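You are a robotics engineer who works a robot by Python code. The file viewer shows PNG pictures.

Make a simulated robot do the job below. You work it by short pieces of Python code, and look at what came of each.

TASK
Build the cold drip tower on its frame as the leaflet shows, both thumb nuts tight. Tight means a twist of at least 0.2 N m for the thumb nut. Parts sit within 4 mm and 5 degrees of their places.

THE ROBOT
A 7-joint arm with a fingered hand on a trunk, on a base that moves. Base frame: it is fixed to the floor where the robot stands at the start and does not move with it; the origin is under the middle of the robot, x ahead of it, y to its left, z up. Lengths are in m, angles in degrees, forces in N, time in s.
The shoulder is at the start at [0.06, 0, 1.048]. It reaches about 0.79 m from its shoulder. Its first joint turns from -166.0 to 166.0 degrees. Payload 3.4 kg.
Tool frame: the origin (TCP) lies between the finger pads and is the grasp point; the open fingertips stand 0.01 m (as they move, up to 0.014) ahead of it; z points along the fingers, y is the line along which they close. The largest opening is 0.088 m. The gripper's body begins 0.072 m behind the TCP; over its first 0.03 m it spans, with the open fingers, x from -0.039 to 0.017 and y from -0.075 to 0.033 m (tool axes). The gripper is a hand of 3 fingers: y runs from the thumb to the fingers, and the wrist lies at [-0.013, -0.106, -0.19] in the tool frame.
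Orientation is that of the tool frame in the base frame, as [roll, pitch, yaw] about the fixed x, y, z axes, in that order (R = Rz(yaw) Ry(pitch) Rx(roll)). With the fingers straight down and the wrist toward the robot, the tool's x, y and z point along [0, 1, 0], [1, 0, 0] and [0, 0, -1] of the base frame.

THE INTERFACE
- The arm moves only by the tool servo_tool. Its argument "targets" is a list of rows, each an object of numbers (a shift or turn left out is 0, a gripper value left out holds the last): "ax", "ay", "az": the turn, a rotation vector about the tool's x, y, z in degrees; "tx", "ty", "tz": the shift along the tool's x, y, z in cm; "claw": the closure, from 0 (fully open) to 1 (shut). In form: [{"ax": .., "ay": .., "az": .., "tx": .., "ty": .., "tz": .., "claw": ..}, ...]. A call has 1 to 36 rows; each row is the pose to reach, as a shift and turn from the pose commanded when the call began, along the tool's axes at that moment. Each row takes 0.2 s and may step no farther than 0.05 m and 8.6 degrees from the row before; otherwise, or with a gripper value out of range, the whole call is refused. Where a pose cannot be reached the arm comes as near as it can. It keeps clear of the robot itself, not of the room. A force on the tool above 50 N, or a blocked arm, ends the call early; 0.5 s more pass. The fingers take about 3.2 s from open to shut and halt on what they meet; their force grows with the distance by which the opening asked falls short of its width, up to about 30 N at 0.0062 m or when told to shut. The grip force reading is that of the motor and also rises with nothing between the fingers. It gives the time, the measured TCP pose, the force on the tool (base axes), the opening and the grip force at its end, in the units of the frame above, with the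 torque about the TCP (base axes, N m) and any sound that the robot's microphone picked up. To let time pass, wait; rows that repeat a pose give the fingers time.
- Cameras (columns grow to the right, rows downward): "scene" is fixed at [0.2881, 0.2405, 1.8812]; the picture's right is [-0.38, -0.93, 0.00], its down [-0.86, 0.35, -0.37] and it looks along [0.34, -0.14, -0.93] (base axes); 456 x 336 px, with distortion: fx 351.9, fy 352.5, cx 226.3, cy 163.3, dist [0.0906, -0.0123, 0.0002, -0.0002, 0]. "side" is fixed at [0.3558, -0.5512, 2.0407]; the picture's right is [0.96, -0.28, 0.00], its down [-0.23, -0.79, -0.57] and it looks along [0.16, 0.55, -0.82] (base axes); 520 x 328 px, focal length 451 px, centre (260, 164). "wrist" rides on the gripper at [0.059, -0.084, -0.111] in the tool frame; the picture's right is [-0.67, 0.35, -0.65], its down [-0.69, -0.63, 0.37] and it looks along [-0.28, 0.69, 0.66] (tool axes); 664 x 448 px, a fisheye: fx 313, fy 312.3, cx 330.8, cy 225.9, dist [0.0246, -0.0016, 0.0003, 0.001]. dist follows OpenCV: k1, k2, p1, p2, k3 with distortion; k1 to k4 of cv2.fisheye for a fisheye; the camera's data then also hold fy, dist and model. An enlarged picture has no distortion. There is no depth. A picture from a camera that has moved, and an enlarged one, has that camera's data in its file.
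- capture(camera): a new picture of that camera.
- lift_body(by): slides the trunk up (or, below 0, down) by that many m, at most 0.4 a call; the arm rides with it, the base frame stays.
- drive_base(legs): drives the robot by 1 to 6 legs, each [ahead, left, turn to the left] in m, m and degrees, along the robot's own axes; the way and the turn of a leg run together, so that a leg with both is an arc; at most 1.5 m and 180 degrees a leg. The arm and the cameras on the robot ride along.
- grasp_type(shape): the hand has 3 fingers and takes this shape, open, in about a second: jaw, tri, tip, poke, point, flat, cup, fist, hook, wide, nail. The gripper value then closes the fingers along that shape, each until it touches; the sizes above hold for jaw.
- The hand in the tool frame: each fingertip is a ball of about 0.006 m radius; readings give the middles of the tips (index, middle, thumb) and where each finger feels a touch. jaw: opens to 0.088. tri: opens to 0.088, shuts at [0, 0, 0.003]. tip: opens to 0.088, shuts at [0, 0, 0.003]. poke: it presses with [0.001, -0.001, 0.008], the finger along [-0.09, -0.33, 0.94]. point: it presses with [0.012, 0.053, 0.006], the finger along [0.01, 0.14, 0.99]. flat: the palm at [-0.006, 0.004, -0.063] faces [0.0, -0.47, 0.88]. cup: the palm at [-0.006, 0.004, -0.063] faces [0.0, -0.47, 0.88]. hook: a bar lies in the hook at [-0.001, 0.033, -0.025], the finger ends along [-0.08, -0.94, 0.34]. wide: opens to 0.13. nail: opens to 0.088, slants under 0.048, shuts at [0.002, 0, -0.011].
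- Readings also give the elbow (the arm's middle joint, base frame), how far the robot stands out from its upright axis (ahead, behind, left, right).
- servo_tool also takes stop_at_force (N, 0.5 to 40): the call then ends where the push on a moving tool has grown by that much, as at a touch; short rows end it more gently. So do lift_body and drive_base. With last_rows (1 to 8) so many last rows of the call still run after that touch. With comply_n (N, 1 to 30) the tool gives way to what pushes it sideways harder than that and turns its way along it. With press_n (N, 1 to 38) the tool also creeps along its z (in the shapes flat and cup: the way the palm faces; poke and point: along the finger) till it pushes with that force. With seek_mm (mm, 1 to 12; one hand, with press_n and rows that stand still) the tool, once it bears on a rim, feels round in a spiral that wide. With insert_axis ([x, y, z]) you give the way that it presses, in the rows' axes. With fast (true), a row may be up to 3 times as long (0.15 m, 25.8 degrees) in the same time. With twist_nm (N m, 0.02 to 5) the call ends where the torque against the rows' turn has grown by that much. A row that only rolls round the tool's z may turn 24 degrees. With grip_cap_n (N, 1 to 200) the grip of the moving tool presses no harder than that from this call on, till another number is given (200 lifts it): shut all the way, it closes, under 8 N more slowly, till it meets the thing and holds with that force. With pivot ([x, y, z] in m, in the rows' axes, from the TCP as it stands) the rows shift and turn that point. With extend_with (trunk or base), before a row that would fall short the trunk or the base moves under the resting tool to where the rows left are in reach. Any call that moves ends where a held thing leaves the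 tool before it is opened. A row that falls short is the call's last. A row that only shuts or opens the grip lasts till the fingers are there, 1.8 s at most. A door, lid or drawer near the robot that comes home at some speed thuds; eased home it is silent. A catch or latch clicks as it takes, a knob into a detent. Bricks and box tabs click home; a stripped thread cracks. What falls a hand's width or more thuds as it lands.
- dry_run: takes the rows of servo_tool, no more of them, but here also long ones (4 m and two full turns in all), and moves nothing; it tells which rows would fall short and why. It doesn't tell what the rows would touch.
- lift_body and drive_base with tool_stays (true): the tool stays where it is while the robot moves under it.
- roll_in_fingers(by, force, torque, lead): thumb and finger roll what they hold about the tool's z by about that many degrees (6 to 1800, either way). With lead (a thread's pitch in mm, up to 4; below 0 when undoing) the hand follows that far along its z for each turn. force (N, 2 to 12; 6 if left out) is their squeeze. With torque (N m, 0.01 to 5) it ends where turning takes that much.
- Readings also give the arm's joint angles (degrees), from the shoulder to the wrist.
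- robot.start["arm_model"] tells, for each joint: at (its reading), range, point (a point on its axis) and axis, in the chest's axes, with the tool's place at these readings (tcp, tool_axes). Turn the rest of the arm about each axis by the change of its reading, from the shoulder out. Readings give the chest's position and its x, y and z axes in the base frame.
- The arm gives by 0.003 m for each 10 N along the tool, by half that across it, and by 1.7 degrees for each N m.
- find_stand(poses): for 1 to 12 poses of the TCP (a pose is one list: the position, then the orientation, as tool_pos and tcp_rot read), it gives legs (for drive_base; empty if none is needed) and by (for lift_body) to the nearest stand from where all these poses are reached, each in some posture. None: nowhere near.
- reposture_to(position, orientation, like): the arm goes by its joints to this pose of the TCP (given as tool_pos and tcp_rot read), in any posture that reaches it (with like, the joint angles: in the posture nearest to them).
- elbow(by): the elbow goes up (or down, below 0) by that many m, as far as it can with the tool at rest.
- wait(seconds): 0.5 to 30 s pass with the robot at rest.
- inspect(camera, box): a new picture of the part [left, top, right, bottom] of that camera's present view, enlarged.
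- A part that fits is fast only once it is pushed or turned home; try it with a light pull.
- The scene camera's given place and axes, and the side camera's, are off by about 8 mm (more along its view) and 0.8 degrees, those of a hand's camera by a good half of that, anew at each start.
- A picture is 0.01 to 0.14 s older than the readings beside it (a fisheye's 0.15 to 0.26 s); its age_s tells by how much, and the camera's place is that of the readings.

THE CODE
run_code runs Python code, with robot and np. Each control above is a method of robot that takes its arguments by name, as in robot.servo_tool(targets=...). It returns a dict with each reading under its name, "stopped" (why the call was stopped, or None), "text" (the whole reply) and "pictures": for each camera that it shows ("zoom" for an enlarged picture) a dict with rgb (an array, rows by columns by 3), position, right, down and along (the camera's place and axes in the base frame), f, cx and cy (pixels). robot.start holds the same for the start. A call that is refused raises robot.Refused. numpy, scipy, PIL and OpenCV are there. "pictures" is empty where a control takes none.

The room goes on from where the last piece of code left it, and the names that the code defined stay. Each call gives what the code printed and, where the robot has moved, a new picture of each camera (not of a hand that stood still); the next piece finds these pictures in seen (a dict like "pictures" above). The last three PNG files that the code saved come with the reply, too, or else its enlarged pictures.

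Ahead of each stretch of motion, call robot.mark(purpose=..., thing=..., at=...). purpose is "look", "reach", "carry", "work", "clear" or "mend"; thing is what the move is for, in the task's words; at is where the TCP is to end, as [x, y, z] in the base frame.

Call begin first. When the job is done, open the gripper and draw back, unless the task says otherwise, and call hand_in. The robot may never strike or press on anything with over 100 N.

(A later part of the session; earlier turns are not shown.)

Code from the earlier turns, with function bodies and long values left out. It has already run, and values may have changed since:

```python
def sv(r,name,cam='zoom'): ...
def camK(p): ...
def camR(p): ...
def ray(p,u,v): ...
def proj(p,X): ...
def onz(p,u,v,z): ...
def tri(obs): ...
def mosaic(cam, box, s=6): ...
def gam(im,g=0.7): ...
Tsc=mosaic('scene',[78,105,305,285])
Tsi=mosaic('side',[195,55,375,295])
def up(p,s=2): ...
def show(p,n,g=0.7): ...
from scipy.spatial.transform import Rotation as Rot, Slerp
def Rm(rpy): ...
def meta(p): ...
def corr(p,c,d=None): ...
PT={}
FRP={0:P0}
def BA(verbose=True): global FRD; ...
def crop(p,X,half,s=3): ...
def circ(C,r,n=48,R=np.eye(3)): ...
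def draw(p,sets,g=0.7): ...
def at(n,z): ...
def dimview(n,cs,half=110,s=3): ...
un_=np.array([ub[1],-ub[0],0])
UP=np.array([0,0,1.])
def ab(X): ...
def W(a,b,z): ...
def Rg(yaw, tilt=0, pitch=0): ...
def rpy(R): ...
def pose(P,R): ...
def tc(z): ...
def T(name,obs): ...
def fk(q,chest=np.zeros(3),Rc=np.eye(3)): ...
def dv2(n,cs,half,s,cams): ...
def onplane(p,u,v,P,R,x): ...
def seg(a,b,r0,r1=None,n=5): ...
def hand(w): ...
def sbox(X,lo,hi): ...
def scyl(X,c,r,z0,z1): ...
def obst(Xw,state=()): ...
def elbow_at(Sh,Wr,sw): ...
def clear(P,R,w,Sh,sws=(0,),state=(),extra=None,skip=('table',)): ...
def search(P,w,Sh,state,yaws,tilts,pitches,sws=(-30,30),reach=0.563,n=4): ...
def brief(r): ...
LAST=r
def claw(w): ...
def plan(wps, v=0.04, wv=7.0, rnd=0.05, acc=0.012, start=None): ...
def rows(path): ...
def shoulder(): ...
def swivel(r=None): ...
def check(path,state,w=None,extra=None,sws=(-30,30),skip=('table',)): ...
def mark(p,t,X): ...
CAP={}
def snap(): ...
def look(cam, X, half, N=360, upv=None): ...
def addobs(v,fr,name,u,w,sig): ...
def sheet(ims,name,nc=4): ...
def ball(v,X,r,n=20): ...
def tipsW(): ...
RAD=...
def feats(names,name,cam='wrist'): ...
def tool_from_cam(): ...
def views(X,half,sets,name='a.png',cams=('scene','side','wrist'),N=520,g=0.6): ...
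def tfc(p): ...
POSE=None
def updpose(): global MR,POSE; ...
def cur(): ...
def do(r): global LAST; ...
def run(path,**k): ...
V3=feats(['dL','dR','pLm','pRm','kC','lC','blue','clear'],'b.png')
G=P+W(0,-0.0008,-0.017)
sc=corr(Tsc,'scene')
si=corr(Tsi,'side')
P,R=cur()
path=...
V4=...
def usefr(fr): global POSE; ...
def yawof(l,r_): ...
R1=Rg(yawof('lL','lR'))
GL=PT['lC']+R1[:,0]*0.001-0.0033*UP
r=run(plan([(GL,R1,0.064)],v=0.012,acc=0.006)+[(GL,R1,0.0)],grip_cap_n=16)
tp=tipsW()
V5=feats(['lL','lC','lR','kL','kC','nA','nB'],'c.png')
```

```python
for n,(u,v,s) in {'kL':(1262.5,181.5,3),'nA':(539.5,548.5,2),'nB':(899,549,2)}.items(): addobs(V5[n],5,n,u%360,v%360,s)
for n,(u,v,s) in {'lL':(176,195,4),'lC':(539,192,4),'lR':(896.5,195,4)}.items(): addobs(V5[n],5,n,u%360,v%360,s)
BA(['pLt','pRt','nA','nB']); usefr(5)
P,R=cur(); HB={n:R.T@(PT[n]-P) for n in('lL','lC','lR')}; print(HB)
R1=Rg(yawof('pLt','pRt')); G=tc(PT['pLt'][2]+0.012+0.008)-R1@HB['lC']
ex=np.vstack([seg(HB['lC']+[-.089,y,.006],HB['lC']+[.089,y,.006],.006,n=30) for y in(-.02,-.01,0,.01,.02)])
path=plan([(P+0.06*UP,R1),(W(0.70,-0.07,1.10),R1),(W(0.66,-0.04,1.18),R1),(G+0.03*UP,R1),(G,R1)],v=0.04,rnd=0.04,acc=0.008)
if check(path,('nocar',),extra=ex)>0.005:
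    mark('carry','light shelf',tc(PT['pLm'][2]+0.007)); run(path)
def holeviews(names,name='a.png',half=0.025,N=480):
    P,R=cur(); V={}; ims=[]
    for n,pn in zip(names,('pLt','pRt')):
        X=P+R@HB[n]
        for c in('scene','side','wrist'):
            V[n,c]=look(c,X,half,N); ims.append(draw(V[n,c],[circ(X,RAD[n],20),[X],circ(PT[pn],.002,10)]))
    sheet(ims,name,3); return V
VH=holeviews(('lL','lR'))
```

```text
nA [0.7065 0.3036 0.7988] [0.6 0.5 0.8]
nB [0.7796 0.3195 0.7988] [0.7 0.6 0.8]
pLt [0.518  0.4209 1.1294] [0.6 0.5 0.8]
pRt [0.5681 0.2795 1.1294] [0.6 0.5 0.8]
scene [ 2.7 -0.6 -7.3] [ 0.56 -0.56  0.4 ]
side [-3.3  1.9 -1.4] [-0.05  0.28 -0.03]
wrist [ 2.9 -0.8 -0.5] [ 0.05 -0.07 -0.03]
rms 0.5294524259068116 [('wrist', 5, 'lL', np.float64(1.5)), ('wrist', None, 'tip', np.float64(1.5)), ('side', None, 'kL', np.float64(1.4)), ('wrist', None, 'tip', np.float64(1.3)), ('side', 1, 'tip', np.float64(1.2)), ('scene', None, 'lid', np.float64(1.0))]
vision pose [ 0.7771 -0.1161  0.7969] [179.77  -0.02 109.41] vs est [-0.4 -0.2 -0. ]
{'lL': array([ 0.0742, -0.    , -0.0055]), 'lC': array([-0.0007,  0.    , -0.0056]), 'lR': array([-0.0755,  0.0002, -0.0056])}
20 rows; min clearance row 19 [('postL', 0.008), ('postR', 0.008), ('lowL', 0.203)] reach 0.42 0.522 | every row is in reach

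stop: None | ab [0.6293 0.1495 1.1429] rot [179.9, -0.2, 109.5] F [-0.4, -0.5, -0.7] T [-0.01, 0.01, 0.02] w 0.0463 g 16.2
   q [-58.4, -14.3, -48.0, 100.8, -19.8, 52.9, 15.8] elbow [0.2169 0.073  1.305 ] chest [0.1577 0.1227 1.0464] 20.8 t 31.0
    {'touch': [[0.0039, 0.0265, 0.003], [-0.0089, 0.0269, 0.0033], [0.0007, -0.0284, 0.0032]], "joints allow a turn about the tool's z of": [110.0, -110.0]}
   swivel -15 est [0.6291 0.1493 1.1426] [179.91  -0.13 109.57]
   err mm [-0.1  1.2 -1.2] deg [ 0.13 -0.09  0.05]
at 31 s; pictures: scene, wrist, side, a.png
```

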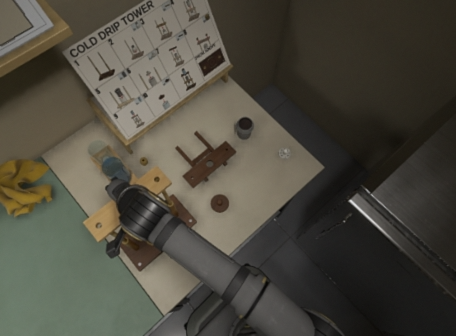

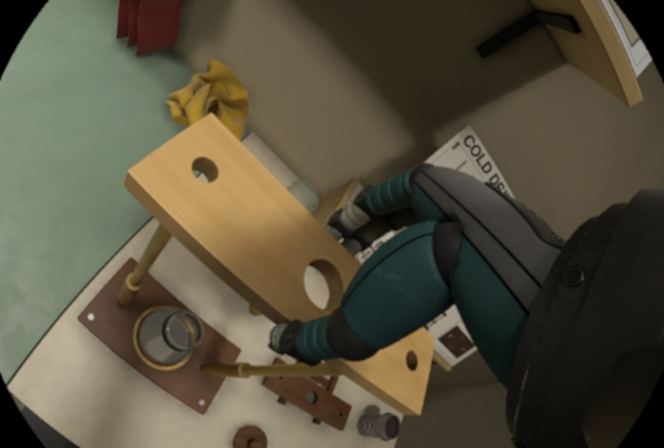

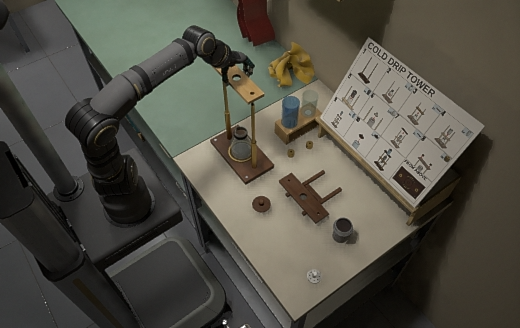

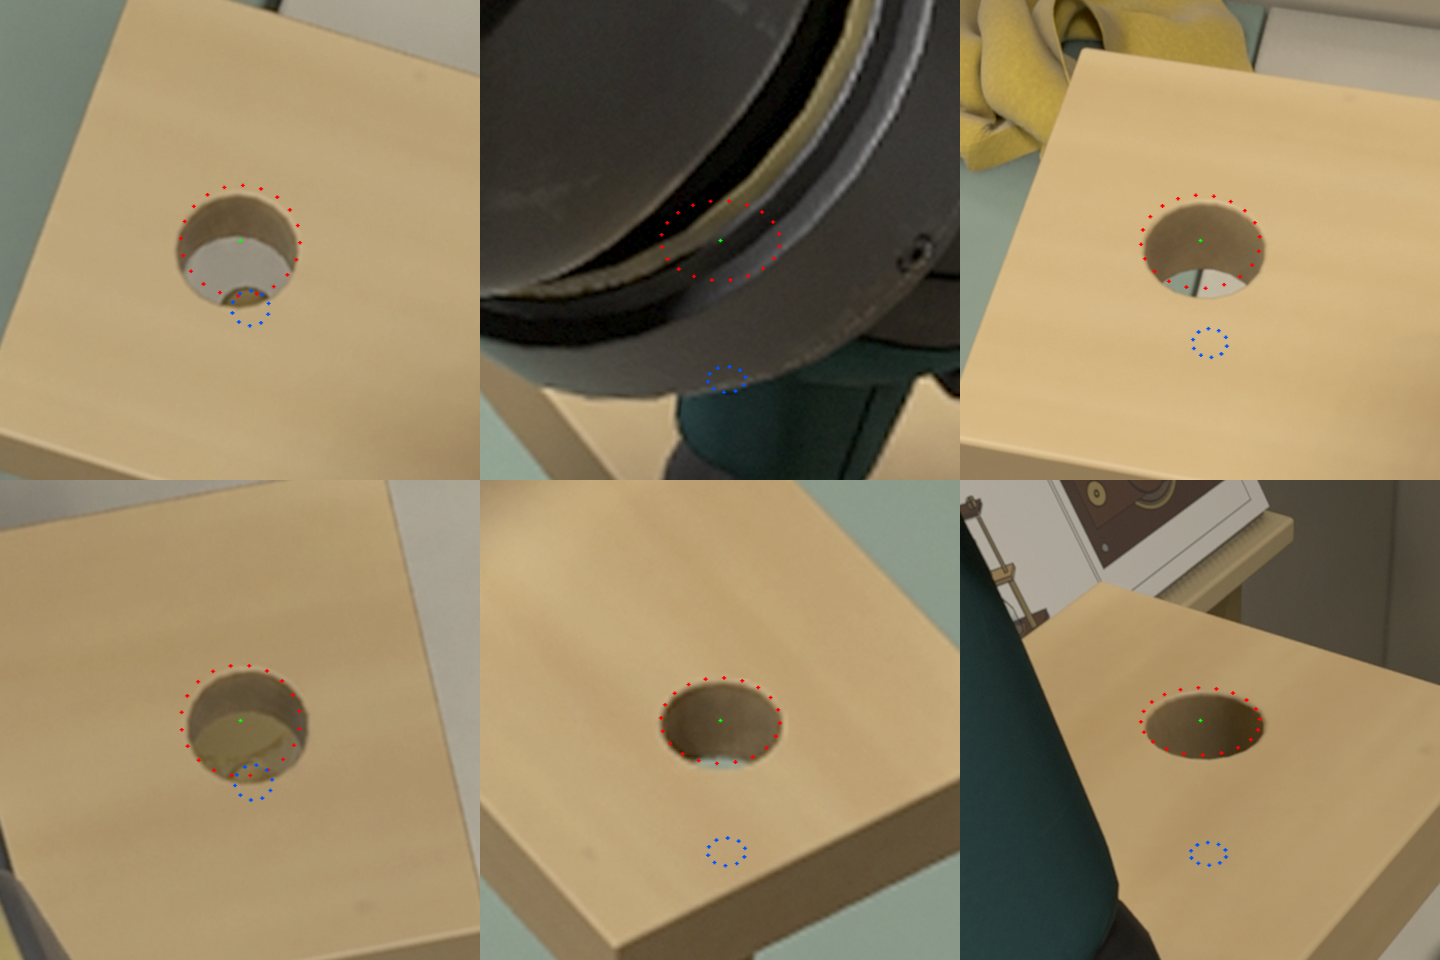

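```python
XL,e1=tri([(VH['lL','scene'],237.5,251),(VH['lL','wrist'],244.5,250)]); XR,e2=tri([(VH['lR','scene'],247.5,247),(VH['lR','side'],241.5,245.5),(VH['lR','wrist'],245.5,246)])
print(ab(XL-PT['pLt'])*1000,ab(XR-PT['pRt'])*1000,e1,e2)
def align(XL,XR,ztop,lev=True):
    P,R=cur(); d=XL-XR; t=PT['pLt']-PT['pRt']; d=d.copy()
    if not lev: d[2]=0
    d/=np.linalg.norm(d); t/=np.linalg.norm(t); dR=Rot.from_rotvec(np.cross(d,t)).as_matrix(); c=(XL+XR)/2
    G=tc(ztop)+dR@(P-c); print('shift',ab(G-P)*1000,'turn',np.degrees(ab(np.cross(d,t)))); return G,dR@R
G,R1=align(XL,XR,PT['pLt'][2]-0.003)
run(plan([(G,R1)],v=0.005,acc=0.003),stop_at_force=5)
VH=holeviews(('lL','lR'),half=0.015)
```

```text
[-1.4364  0.6264 19.0194] [-0.2131  0.9036 17.9366] [0.0002877705685340918, 0.00028777056853429946] [0.000322391905059915, 0.0003935193934869165, 0.00018849864503626027]
shift [  0.8337  -0.8094 -21.4847] turn [-0.4142  0.0008 -0.4678]
stop: None | ab [0.6298 0.1491 1.1221] rot [-179.8, 0.3, 109.1] F [-0.3, 0.1, -0.2] T [-0.02, 0.0, 0.0] w 0.0464 g 16.0
   q [-57.3, -13.9, -47.6, 104.4, -20.7, 49.6, 17.2] elbow [0.219  0.0787 1.3064] chest [0.1577 0.1227 1.0464] 20.8 t 32.7
    {'touch': [[0.0048, 0.0253, 0.0028], [-0.0092, 0.0249, 0.0036], [0.0003, -0.0288, 0.0032]], "joints allow a turn about the tool's z of": [120.0, -120.0]}
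   swivel -13 est [0.6292 0.1492 1.1225] [-179.82    0.32  109.1 ]
   err mm [-0.7  0.8  1.4] deg [-0.03  0.26 -0.01]
at 33 s; pictures: scene, wrist, side, a.png
```

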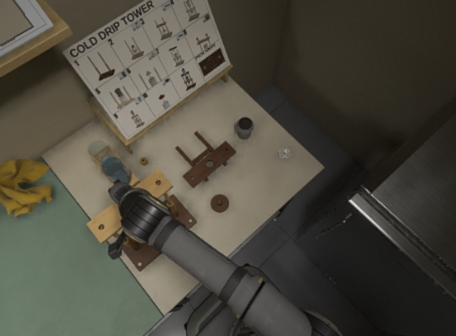

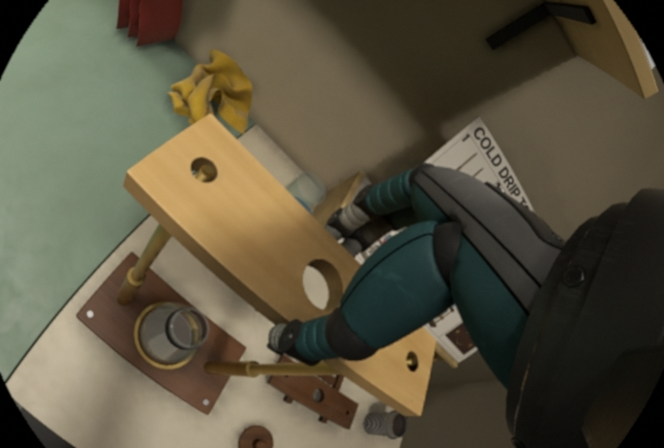

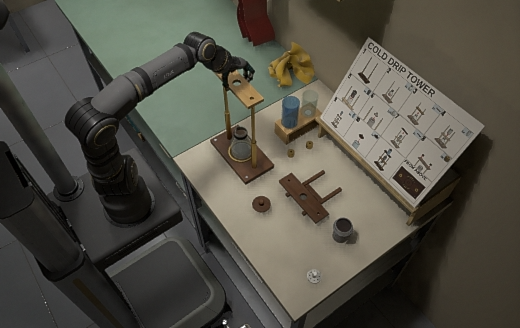

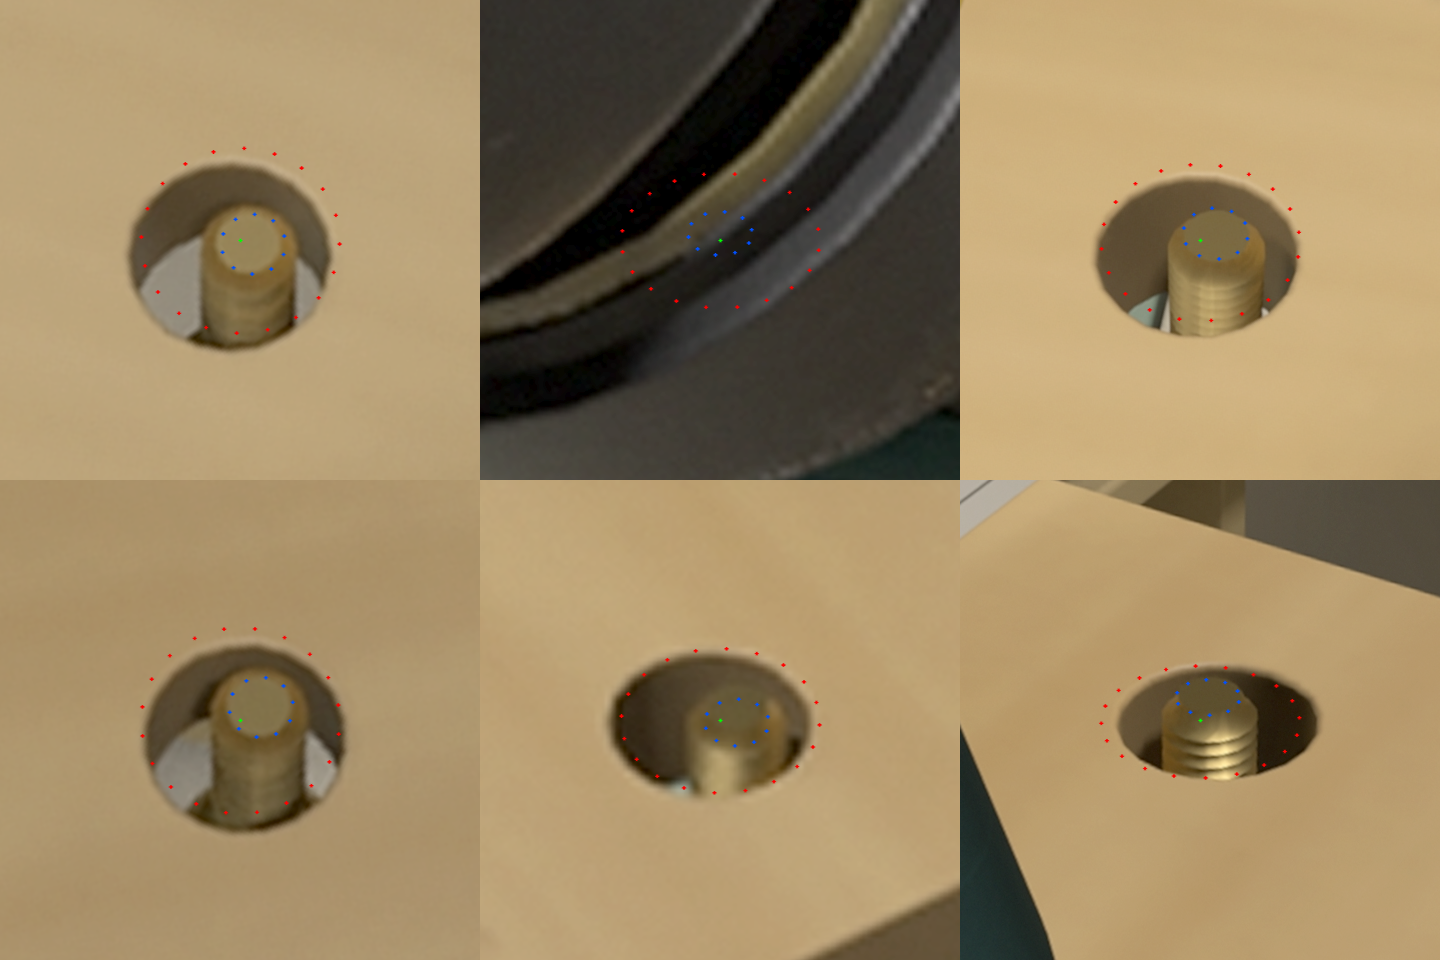

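```python
def rel(obs):
    h,e1=tri([(v,*a) for v,a,b in obs]); s,e2=tri([(v,*b) for v,a,b in obs]); print('hole-stud mm',np.round(ab(h-s)*1000,2),np.round(e1,4),np.round(e2,4)); return h-s
dL=rel([(VH['lL','scene'],(230.5,256.5),(248,242)),(VH['lL','wrist'],(237,255),(256,235))])
dR_=rel([(VH['lR','scene'],(245,258),(259,226)),(VH['lR','side'],(229.5,244.5),(257,234)),(VH['lR','wrist'],(258.5,241.5),(249.5,215))])
FRP[6]=cur()[0]
addobs(VH['lL','scene'],None,'pLt',248,242,3); addobs(VH['lL','wrist'],6,'pLt',256,235,3); addobs(VH['lR','scene'],None,'pRt',259,226,3); addobs(VH['lR','side'],None,'pRt',257,234,4); addobs(VH['lR','wrist'],6,'pRt',249.5,215,3)
G,R1=align(PT['pLt']+dL,PT['pRt']+dR_,PT['pLs'][2]+0.016)
run(plan([(G,R1),(G-0.02*UP,R1)],v=0.004,acc=0.003,rnd=0.002),stop_at_force=4)
VH=holeviews(('lL','lR'),half=0.015)
```

```text
hole-stud mm [-0.8   0.97 -1.26] [0.0001 0.0001] [0.0002 0.0002]
hole-stud mm [-1.41  1.1  -1.  ] [0.0002 0.0002 0.0001] [0.     0.0002 0.0002]
shift [ 1.1013 -1.0202 -8.762 ] turn [ 0.1011 -0.0002  0.2345]
stop: stopped in row 8: the force on the tool changed by as much as was asked; the commanded pose now lies on the row's line, as far along as the tool got | ab [0.6311 0.147  1.0985] rot [-179.7, 0.3, 109.2] F [-1.7, 2.2, -1.5] T [-0.01, -0.01, 0.05] w 0.0474 g 16.0
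   q [-59.4, -13.9, -50.5, 108.2, -21.8, 45.5, 18.0] elbow [0.2187 0.0741 1.3035] chest [0.1576 0.123  1.046 ] 20.8 t 34.9
    {'touch': [[0.0053, 0.0249, 0.0032], [-0.0088, 0.0251, 0.0031], [0.0, -0.029, 0.0026]], "joints allow a turn about the tool's z of": [120.0, -120.0], 'stopped in row 8': "the force on the tool changed by as much as was asked; the commanded pose now lies on the row's line, as far along as the tool got"}
   swivel -14 est [0.6309 0.1469 1.0985] [-179.75    0.31  109.2 ]
   err mm [ 0.6 -1.3  4.8] deg [-0.09  0.07 -0.14]
at 35 s; pictures: scene, wrist, side, a.png
```

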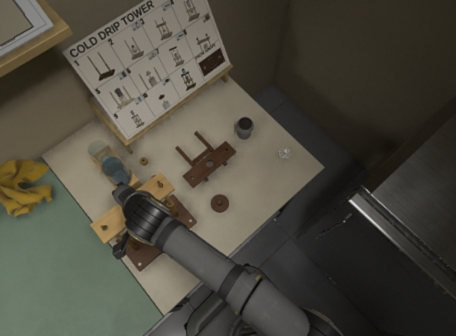

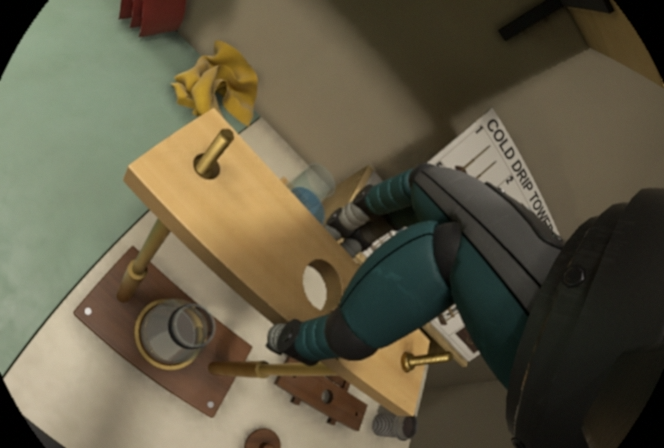

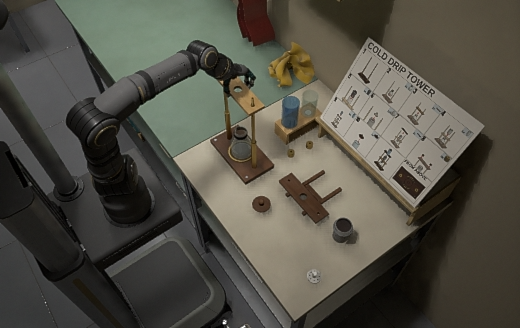

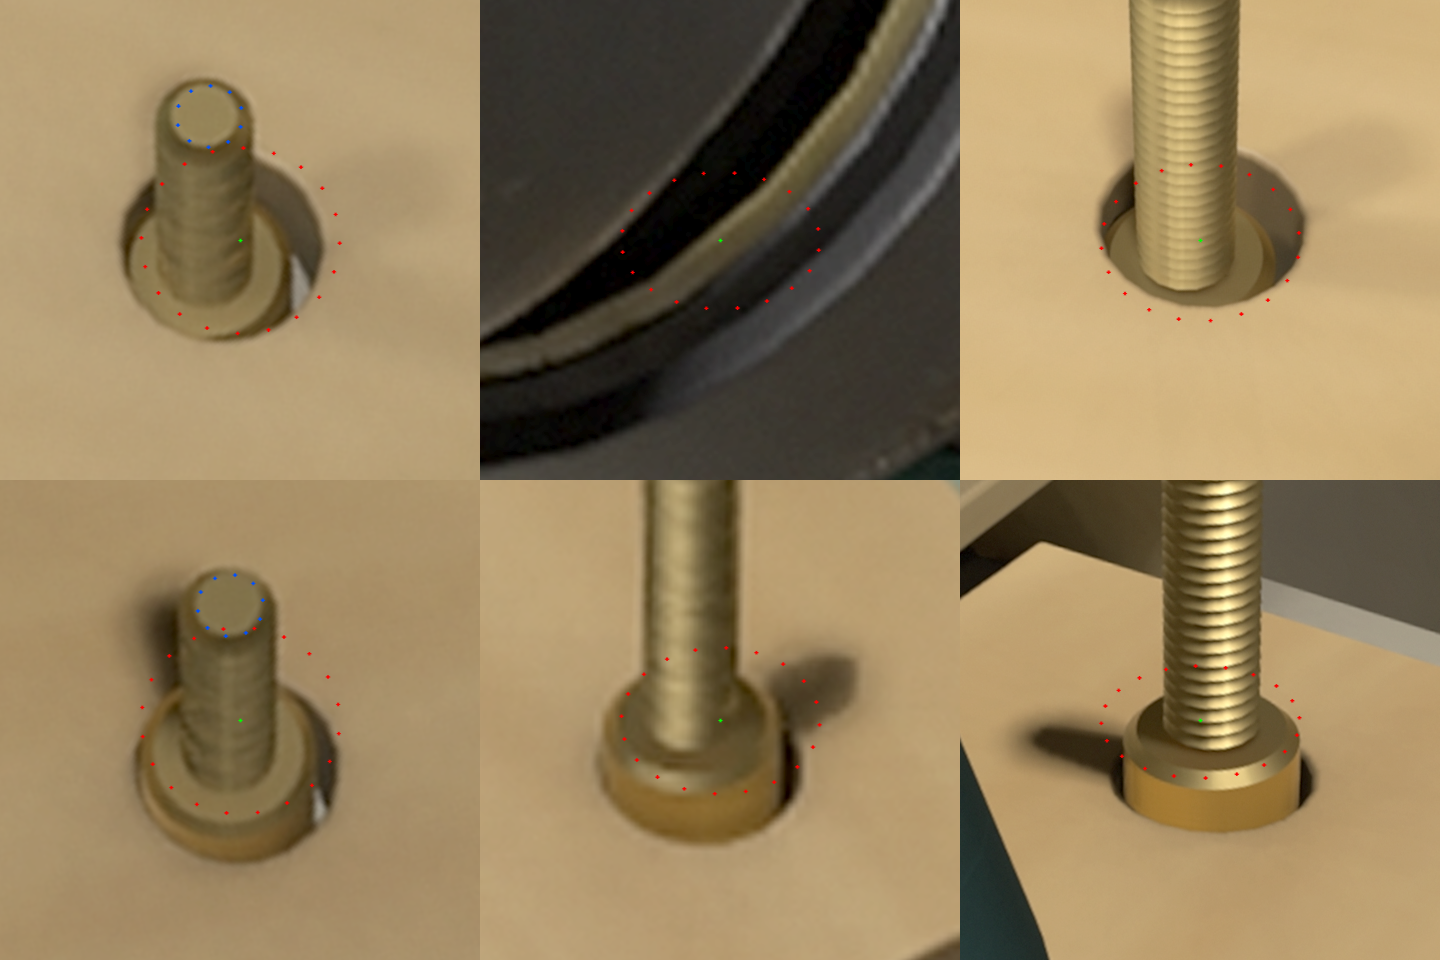

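```python
XL,e1=tri([(VH['lL','scene'],222,246),(VH['lL','wrist'],243,226)]); XR,e2=tri([(VH['lR','scene'],238,287),(VH['lR','side'],221,294),(VH['lR','wrist'],255,293)])
print(ab(XL-PT['pLs'])*1000,ab(XR-PT['pRs'])*1000,e1,e2)
P,R=cur(); tilt=np.arctan2(XL[2]-XR[2],0.15); print(np.degrees(tilt))
R1=Rot.from_rotvec(-tilt*un_).as_matrix()@R
for n,X in(('lL',XL),('lR',XR),('lC',(XL+XR)/2)): HB[n]=R.T@(X-P)
G1=P+W(-0.0003,0.001,-0.008); G2=G1.copy(); G2[2]=PT['pLm'][2]+0.012+HB['lC'][2]-0.003
path=plan([(G1,R1)],v=0.004,acc=0.004,wv=1.3)+plan([(G2,R1)],v=0.005,acc=0.005,start=(G1,R1)); print(len(path),G2)
run(path,stop_at_force=6)
VH=holeviews(('lL','lR'),half=0.02)
```

```text
[-0.1055 -1.3579  4.6162] [ 0.1124 -0.7739 -2.8267] [0.0005174095866611676, 0.0005174095866613242] [0.0003725919668012344, 0.000291397747783595, 0.00039323355196166235]
2.8415106164189132
34 [0.5443 0.3512 0.9372]
stop: stopped in row 34: the force on the tool changed by as much as was asked; the commanded pose now lies on the row's line, as far along as the tool got | ab [0.6317 0.1501 0.9404] rot [-180.0, 3.0, 109.4] F [-0.3, -0.1, 2.4] T [0.03, -0.04, 0.01] w 0.0475 g 16.0
   q [-52.8, 5.1, -50.7, 126.8, -5.5, 13.3, 8.7] elbow [0.2654 0.142  1.3028] chest [0.1574 0.1228 1.046 ] 20.8 t 42.6
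    {'touch': [[0.0042, 0.0256, 0.0025], [-0.01, 0.0247, 0.0033], [0.0, -0.0286, 0.0034]], "joints allow a turn about the tool's z of": [0.0, 0.0], 'stopped in row 34': "the force on the tool changed by as much as was asked; the commanded pose now lies on the row's line, as far along as the tool got"}
   swivel 4 est [0.6318 0.1494 0.9401] [180.     3.05 109.38]
   err mm [1.2 1.5 2.8] deg [ 0.1  -0.23  0.2 ]
at 43 s; pictures: scene, wrist, side, a.png
```

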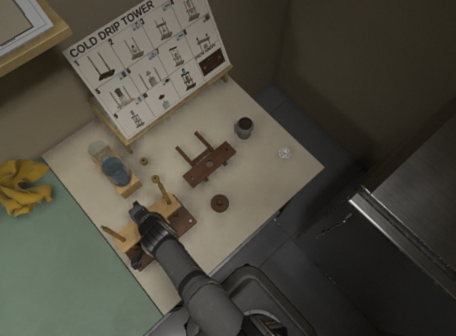

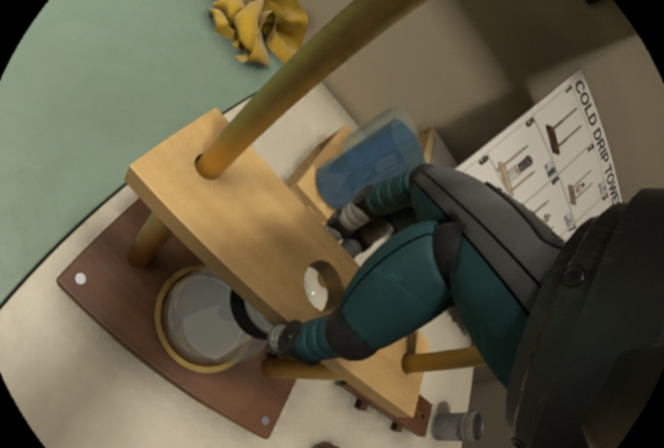

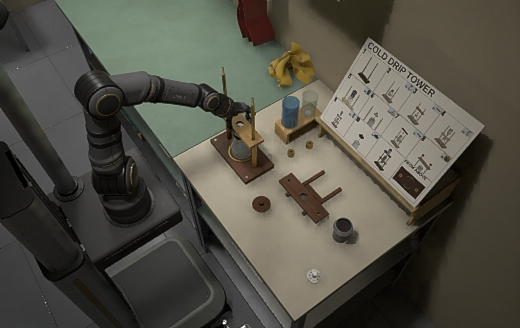

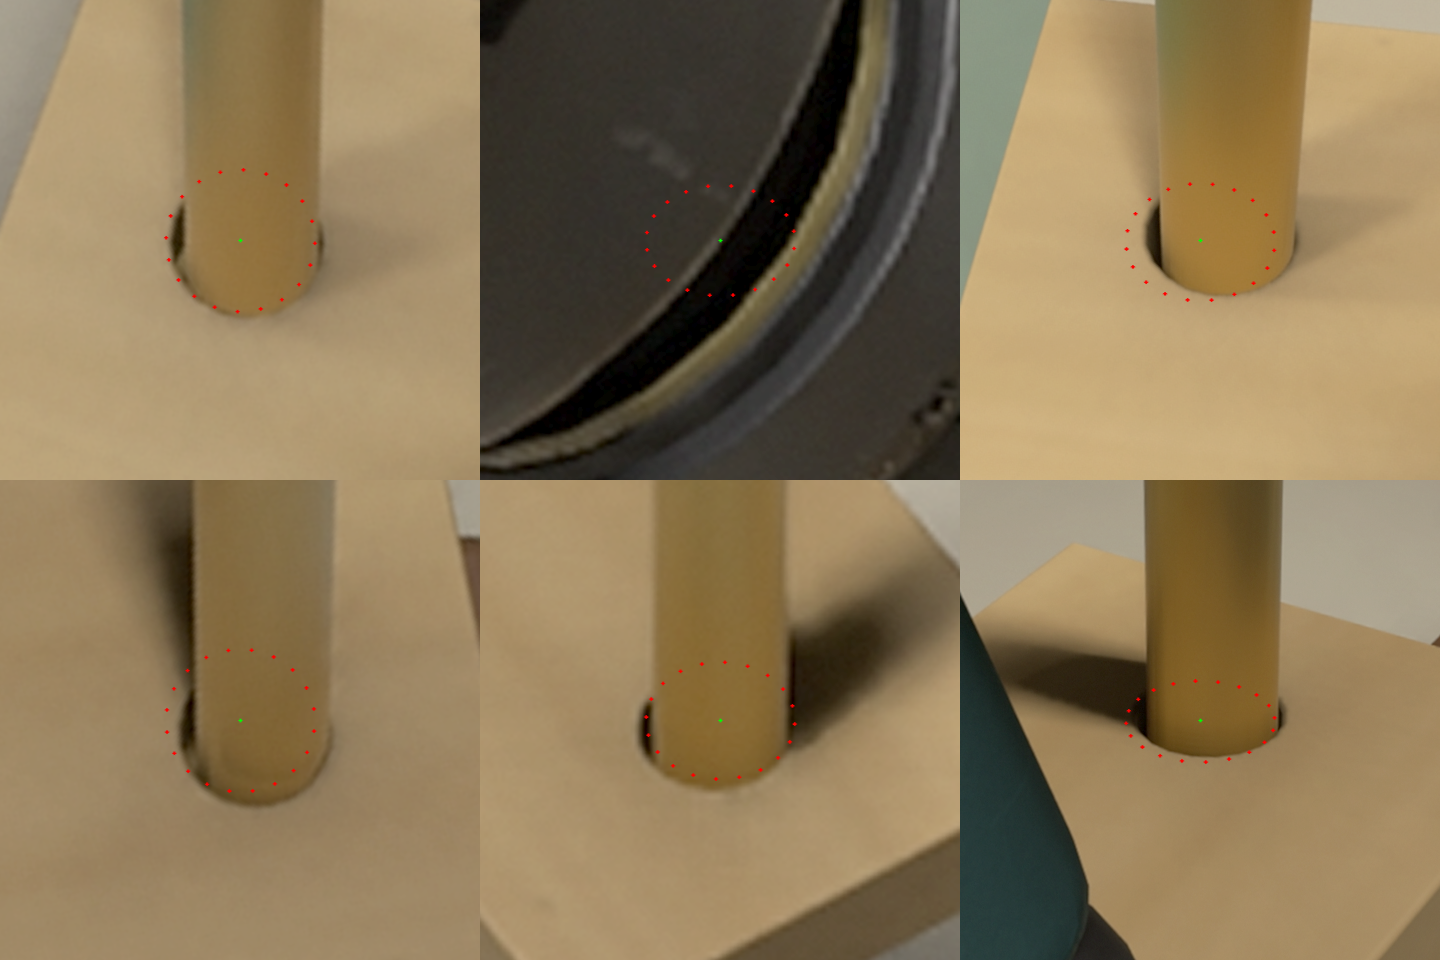

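```python
_hand0=hand
def hand(w): return np.vstack([_hand0(w),seg([0.005,-0.06,-0.105],[0.062,-0.088,-0.116],.011,.018,5)])
BA(['clear','blue','pLt','pRt'])
Sh=shoulder(); print(ab(Sh))
search(at('clear',.906),.076,Sh,('mid','noclear','nocar'),range(-80,81,5),range(-45,46,5),(0,),sws=(-25,25),reach=0.562,n=14)
for t in(-30,25,30):
    print('place',t); search(tc(.945+.906-.839),.076,Sh,('mid','noclear','nocar'),range(-80,81,5),(t,),(0,),sws=(-25,25),n=3)
```

```text
blue [0.7283 0.3948 0.9435] [1.3 0.6 1. ]
clear [0.8073 0.4232 0.9222] [1.4 0.8 1.2]
pLt [0.5178 0.421  1.1297] [0.5 0.4 0.6]
pRt [0.5681 0.2795 1.1297] [0.5 0.4 0.6]
scene [ 3.  -0.9 -7.1] [ 0.58 -0.54  0.4 ]
side [-3.   3.  -0.9] [-0.1   0.29 -0.02]
wrist [ 3.  -0.9 -0.7] [ 0.06 -0.07 -0.03]
rms 0.5241706796115524 [('wrist', 5, 'lL', np.float64(1.5)), ('side', None, 'kL', np.float64(1.4)), ('wrist', None, 'tip', np.float64(1.4)), ('wrist', None, 'tip', np.float64(1.3)), ('side', 1, 'tip', np.float64(1.2)), ('scene', None, 'lid', np.float64(1.0))]
[0.2183 0.123  1.0463]
    (0.016, -50, 20, 0, [('blue', 0.016), ('postR', 0.016), ('postL', 0.017)], 0.557)
    (0.012, -55, 25, 0, [('postL', 0.012), ('blue', 0.014), ('postR', 0.015)], 0.547)
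    (0.01, -55, 20, 0, [('postL', 0.01), ('blue', 0.018), ('ledge', 0.019)], 0.56)
    (0.007, -45, 20, 0, [('postR', 0.007), ('blue', 0.014), ('ledge', 0.022)], 0.554)
    (0.007, -60, 30, 0, [('postL', 0.007), ('blue', 0.01), ('ledge', 0.016)], 0.538)
    (0.007, -55, 30, 0, [('postR', 0.007), ('blue', 0.009), ('postL', 0.016)], 0.535)
    (0.006, 20, -30, 0, [('blue', 0.006), ('postL', 0.01), ('postR', 0.026)], 0.561)
    (0.005, -50, 25, 0, [('postR', 0.005), ('blue', 0.012), ('ledge', 0.019)], 0.544)
    (0.005, 25, -30, 0, [('blue', 0.005), ('postL', 0.016), ('postR', 0.017)], 0.557)
    (0.004, -60, 25, 0, [('postL', 0.004), ('blue', 0.015), ('ledge', 0.017)], 0.551)
    (0.005, -60, 35, 0, [('blue', 0.005), ('postL', 0.009), ('postR', 0.012)], 0.526)
    (0.004, 30, -30, 0, [('blue', 0.004), ('postR', 0.008), ('postL', 0.024)], 0.555)
    (0.004, 25, -35, 0, [('blue', 0.004), ('postL', 0.005), ('postR', 0.025)], 0.552)
    (0.003, 30, -35, 0, [('blue', 0.003), ('postL', 0.012), ('postR', 0.015)], 0.547)
place -30
    (0.011, 80, -30, 0, [('postL', 0.011), ('postR', 0.018), ('mid', 0.054)], 0.349)
    (0.009, 15, -30, 0, [('postL', 0.009), ('mid', 0.056), ('postR', 0.063)], 0.33)
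    (0.009, 20, -30, 0, [('postL', 0.009), ('mid', 0.056), ('postR', 0.059)], 0.324)
place 25
    (0.01, -45, 25, 0, [('postR', 0.01), ('postL', 0.031), ('mid', 0.053)], 0.301)
    (0.01, -40, 25, 0, [('postR', 0.01), ('postL', 0.037), ('mid', 0.053)], 0.3)
    (0.01, -35, 25, 0, [('postR', 0.01), ('postL', 0.043), ('mid', 0.053)], 0.3)
place 30
    (0.007, -70, 30, 0, [('postR', 0.007), ('postL', 0.009), ('mid', 0.052)], 0.31)
    (0.007, -45, 30, 0, [('postR', 0.007), ('postL', 0.04), ('mid', 0.052)], 0.287)
    (0.007, -40, 30, 0, [('postR', 0.007), ('postL', 0.044), ('mid', 0.052)], 0.287)
at 43 s; pictures: none, as the robot has not moved
```

```python
P,R=cur(); RC=Rg(-50,20); off=np.array([-0.001,-0.001,0.003]); GC=at('clear',0.910)-RC@off
path=[(P,R,0.068)]+plan([(P+0.05*UP,Rg(-3,3)),(W(0.70,0.138,1.0),Rg(-35,14)),(W(0.78,0.130,1.0),RC,0.078),(GC+0.075*UP-0.008*un_,RC),(GC+0.03*UP,RC)],v=0.03,rnd=0.03,acc=0.008)
st=('mid','nocar')
for p,Rr,w in path: print(ab(p),clear(p,Rr,w or .07,shoulder(),(-25,25),st)[1:])
check(path[3:],st) if False else print(robot.dry_run(targets=rows(path))['text'])
```

```text
[0.6318 0.1494 0.9401] ([('mid', 0.001), ('postR', 0.04), ('postL', 0.041)], 0.3210512756413434)
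[0.6318 0.1494 0.9477] ([('mid', -0.007), ('postR', 0.038), ('postL', 0.042)], 0.3228548948548808)
[0.6318 0.1494 0.9631] ([('mid', 0.008), ('postR', 0.036), ('postL', 0.045)], 0.3269127796451272)
[0.6339 0.149  0.9819] ([('mid', 0.027), ('postR', 0.032), ('postL', 0.05)], 0.3343871531591588)
[0.6434 0.1474 0.9918] ([('postR', 0.027), ('mid', 0.036), ('postL', 0.038)], 0.34255363370865344)
[0.657  0.1452 0.9937] ([('postL', 0.019), ('postR', 0.022), ('mid', 0.038)], 0.35149329320949957)
[0.6705 0.1429 0.9957] ([('postL', 0.001), ('postR', 0.017), ('mid', 0.04)], 0.36118636784013003)
[0.684  0.1407 0.9977] ([('postL', -0.014), ('postR', 0.014), ('mid', 0.042)], 0.3716892019391037)
[0.7002 0.1383 0.9993] ([('postL', -0.006), ('postR', 0.013), ('mid', 0.045)], 0.3854233116527723)
[0.7236 0.1357 1.    ] ([('postR', 0.019), ('postL', 0.021), ('mid', 0.056)], 0.4040344776505658)
[0.752  0.1328 1.    ] ([('postL', 0.013), ('postR', 0.028), ('blue', 0.049)], 0.4276100661663582)
[0.7806 0.1305 0.9992] ([('postL', 0.008), ('postR', 0.036), ('blue', 0.044)], 0.45222189371701643)
[0.8091 0.1291 0.997 ] ([('postL', 0.021), ('postR', 0.036), ('blue', 0.042)], 0.4789559150316626)
[0.8377 0.1283 0.9941] ([('postL', 0.025), ('postR', 0.03), ('blue', 0.042)], 0.5057540713127143)
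[0.8663 0.1274 0.9911] ([('postL', 0.023), ('postR', 0.023), ('blue', 0.04)], 0.5327534025241083)
[0.8903 0.1267 0.9833] ([('postR', 0.018), ('postL', 0.02), ('leaf', 0.031)], 0.554462094672385)
[0.8991 0.1266 0.9658] ([('postR', 0.017), ('postL', 0.019), ('leaf', 0.025)], 0.5599018074372705)
[0.9018 0.1266 0.9507] ([('postR', 0.017), ('postL', 0.019), ('leaf', 0.021)], 0.5602403990679904)
[0.9031 0.1266 0.9432] ([('clear', 0.017), ('postR', 0.017), ('postL', 0.019)], 0.5605666007945467)
every row is in reach
fingertips at the last pose, as now bent (base frame): [[0.835, 0.411, 0.942], [0.828, 0.399, 0.937], [0.78, 0.438, 0.94]]
at 43 s; pictures: scene, wrist, side
```

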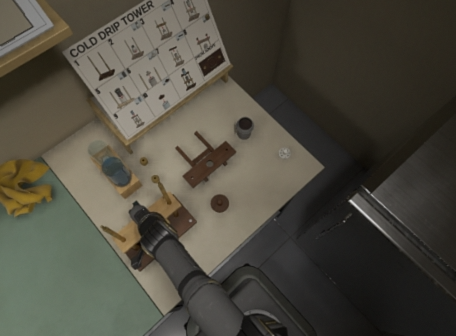

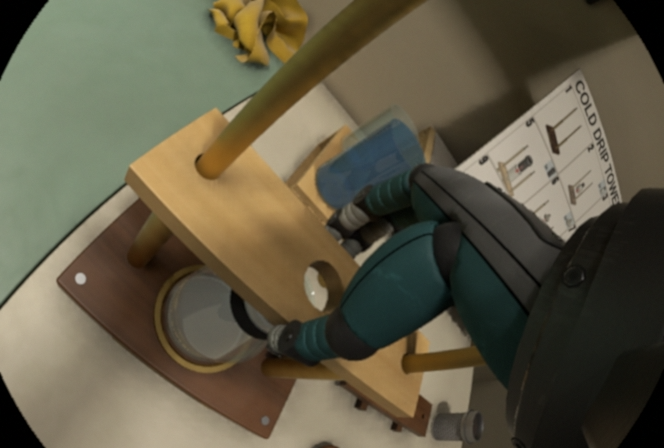

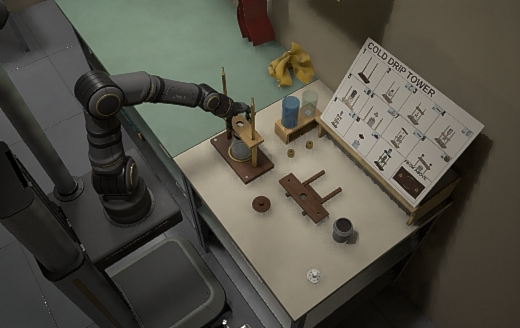

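```python
def fine(wps,st,rnd,extra=None,sws=(-25,25),w=None,skip=('table',),start=None):
    path=plan(wps,v=0.008,wv=1.6,rnd=rnd,acc=0.008,start=start); cs=[clear(p,R,ww or w or LAST['width'],shoulder(),sws,st,extra,skip) for p,R,ww in path]; best={}
    for i,c in enumerate(cs):
        for k,d in c[1]:
            if k not in best or d<best[k][0]: best[k]=(d,np.round(ab(path[i][0]),3))
    print({k:v for k,v in best.items() if v[0]<0.04},'reach',round(min(c[2] for c in cs),3),round(max(c[2] for c in cs),3)); return min(c[0] for c in cs)
wps=[(P+0.04*UP,Rg(0,2),0.068),(W(0.66,0.143,1.07),Rg(-15,6)),(W(0.78,0.128,1.05),RC,0.078),(GC+0.075*UP-0.008*un_,RC),(GC+0.03*UP,RC)]
if fine(wps,st,0.04,skip=('table','mid'))>0.01:
    mark('clear','light shelf',P+0.04*UP); run([(P,R,0.068)])
    mark('reach','clear cylinder',GC); run(plan(wps,v=0.03,rnd=0.04,acc=0.008))
    tp=tipsW(); V=views(PT['clear'],0.07,[circ(PT['clear'],.029),tp])
```

```text
{'postR': (0.017, array([0.894, 0.127, 0.981])), 'postL': (0.019, array([0.897, 0.127, 0.974])), 'leaf': (0.021, array([0.902, 0.127, 0.951])), 'clear': (0.017, array([0.903, 0.127, 0.943]))} reach 0.323 0.561
stop: None | ab [0.6319 0.1501 0.9399] rot [-179.9, 3.0, 109.4] F [0.5, -0.1, -1.0] T [0.0, -0.01, -0.04] w 0.0694 g 0.1
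   q [-52.7, 5.2, -50.7, 126.8, -5.4, 13.3, 8.7] elbow [0.2654 0.142  1.3028] chest [0.1577 0.1228 1.046 ] 20.8 t 43.9
    {'mean force': [-0.22, -0.12, 1.04], "joints allow a turn about the tool's z of": [0.0, 0.0]}
   swivel 4 est [0.632  0.1494 0.9395] [-179.93    3.04  109.37]
   err mm [ 0.2  0.  -0.5] deg [ 0.01  0.07 -0.02]
stop: None | ab [0.9019 0.1255 0.9454] rot [-179.9, -19.9, 59.6] F [0.1, 0.1, -0.7] T [0.0, 0.03, 0.01] w 0.078 g 0.1
   q [-14.2, 65.5, -35.9, 37.6, 14.1, 44.8, 59.5] elbow [0.4615 0.1683 1.1276] chest [0.1584 0.1229 1.046 ] 20.8 t 49.1
    {"joints allow a turn about the tool's z of": [0.0, -80.0]}
   swivel 33 est [0.902  0.1248 0.9455] [-179.96  -19.93   59.65]
   err mm [-1.1 -1.7  2.3] deg [-0.01  0.08  0.03]
at 49 s; pictures: scene, wrist, side, a.png
```

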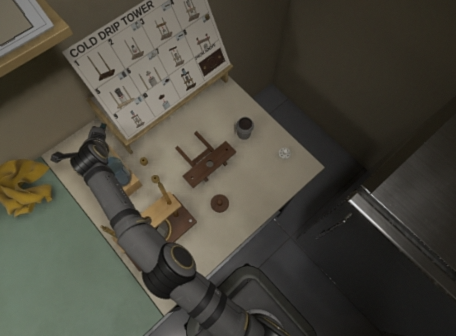

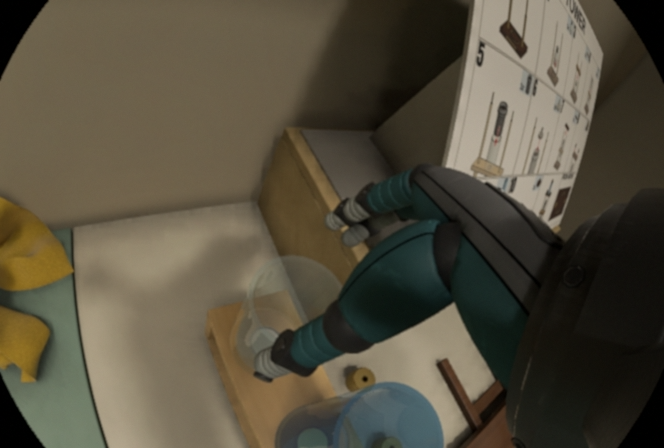

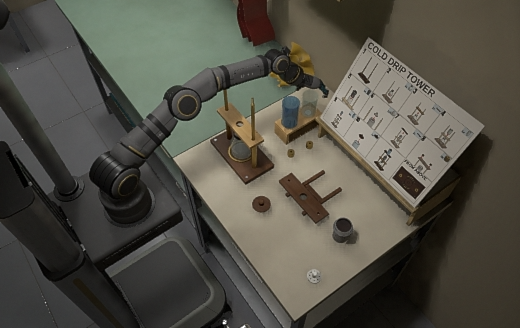

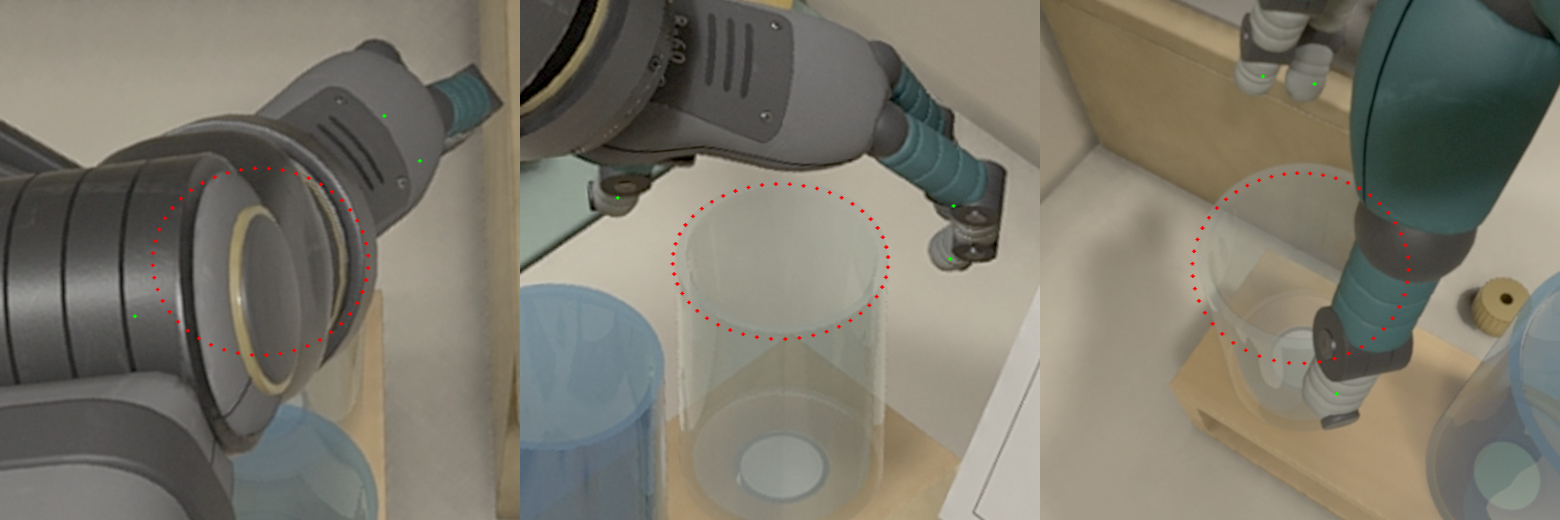

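```python
def run(path,blend=0.4,**k):
    global POSE
    r=do(robot.servo_tool(targets=rows(path),**k)); dv=Rot.from_matrix(POSE[1]@path[-1][1].T).as_rotvec()
    print('   err mm',np.round(ab(POSE[0]-path[-1][0])*1000,1),'deg',np.round(np.degrees(ab(dv)),2))
    if r['stopped'] is None and np.linalg.norm(POSE[0]-path[-1][0])<0.005 and not {'press_n','comply_n'}&set(k):
        POSE=(path[-1][0]+blend*(POSE[0]-path[-1][0]),Rot.from_rotvec(dv*0.6).as_matrix()@path[-1][1])
    return r
POSE=(GC+0.03*UP+0.3*(POSE[0]-GC-0.03*UP),POSE[1])
c=clear(GC,RC,0.074,shoulder(),(28,38),('mid','nocar','noclear')); print(c)
if c[0]>0.006:
    r=run(plan([(GC,RC,0.074)],v=0.012,acc=0.006)+[(GC,RC,0.0)],grip_cap_n=10); print(r['fingertips'])
    tp=tipsW(); V=views(at('clear',.89),0.08,[circ(PT['clear'],.029),circ(at('clear',.839),.029),tp])
```

```text
(0.014184822670224716, [('postL', 0.014), ('blue', 0.018), ('leaf', 0.021)], 0.5566058543420003)
stop: None | ab [0.9015 0.1258 0.9126] rot [-179.9, -19.9, 59.6] F [0.1, 0.9, 0.5] T [0.0, 0.01, -0.05] w 0.0507 g 10.0
   q [-15.3, 67.1, -35.7, 41.3, 14.1, 40.1, 60.4] elbow [0.4652 0.1745 1.1203] chest [0.1584 0.123  1.046 ] 20.8 t 51.9
    {'touch': [[0.0049, 0.0261, 0.0032], [-0.0093, 0.0257, 0.0033], [-0.0002, -0.0289, 0.0023]], "joints allow a turn about the tool's z of": [10.0, -80.0]}
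   swivel 34 est [0.9016 0.1264 0.9129] [-179.93  -19.87   59.59]
   err mm [-1.5 -0.2 -0.3] deg [-0.03  0.14 -0.02]
[[0.005, 0.0293, 0.0022], [-0.0095, 0.0297, 0.0032], [0.0006, -0.0332, 0.0033]]
at 52 s; pictures: scene, wrist, side, a.png
```

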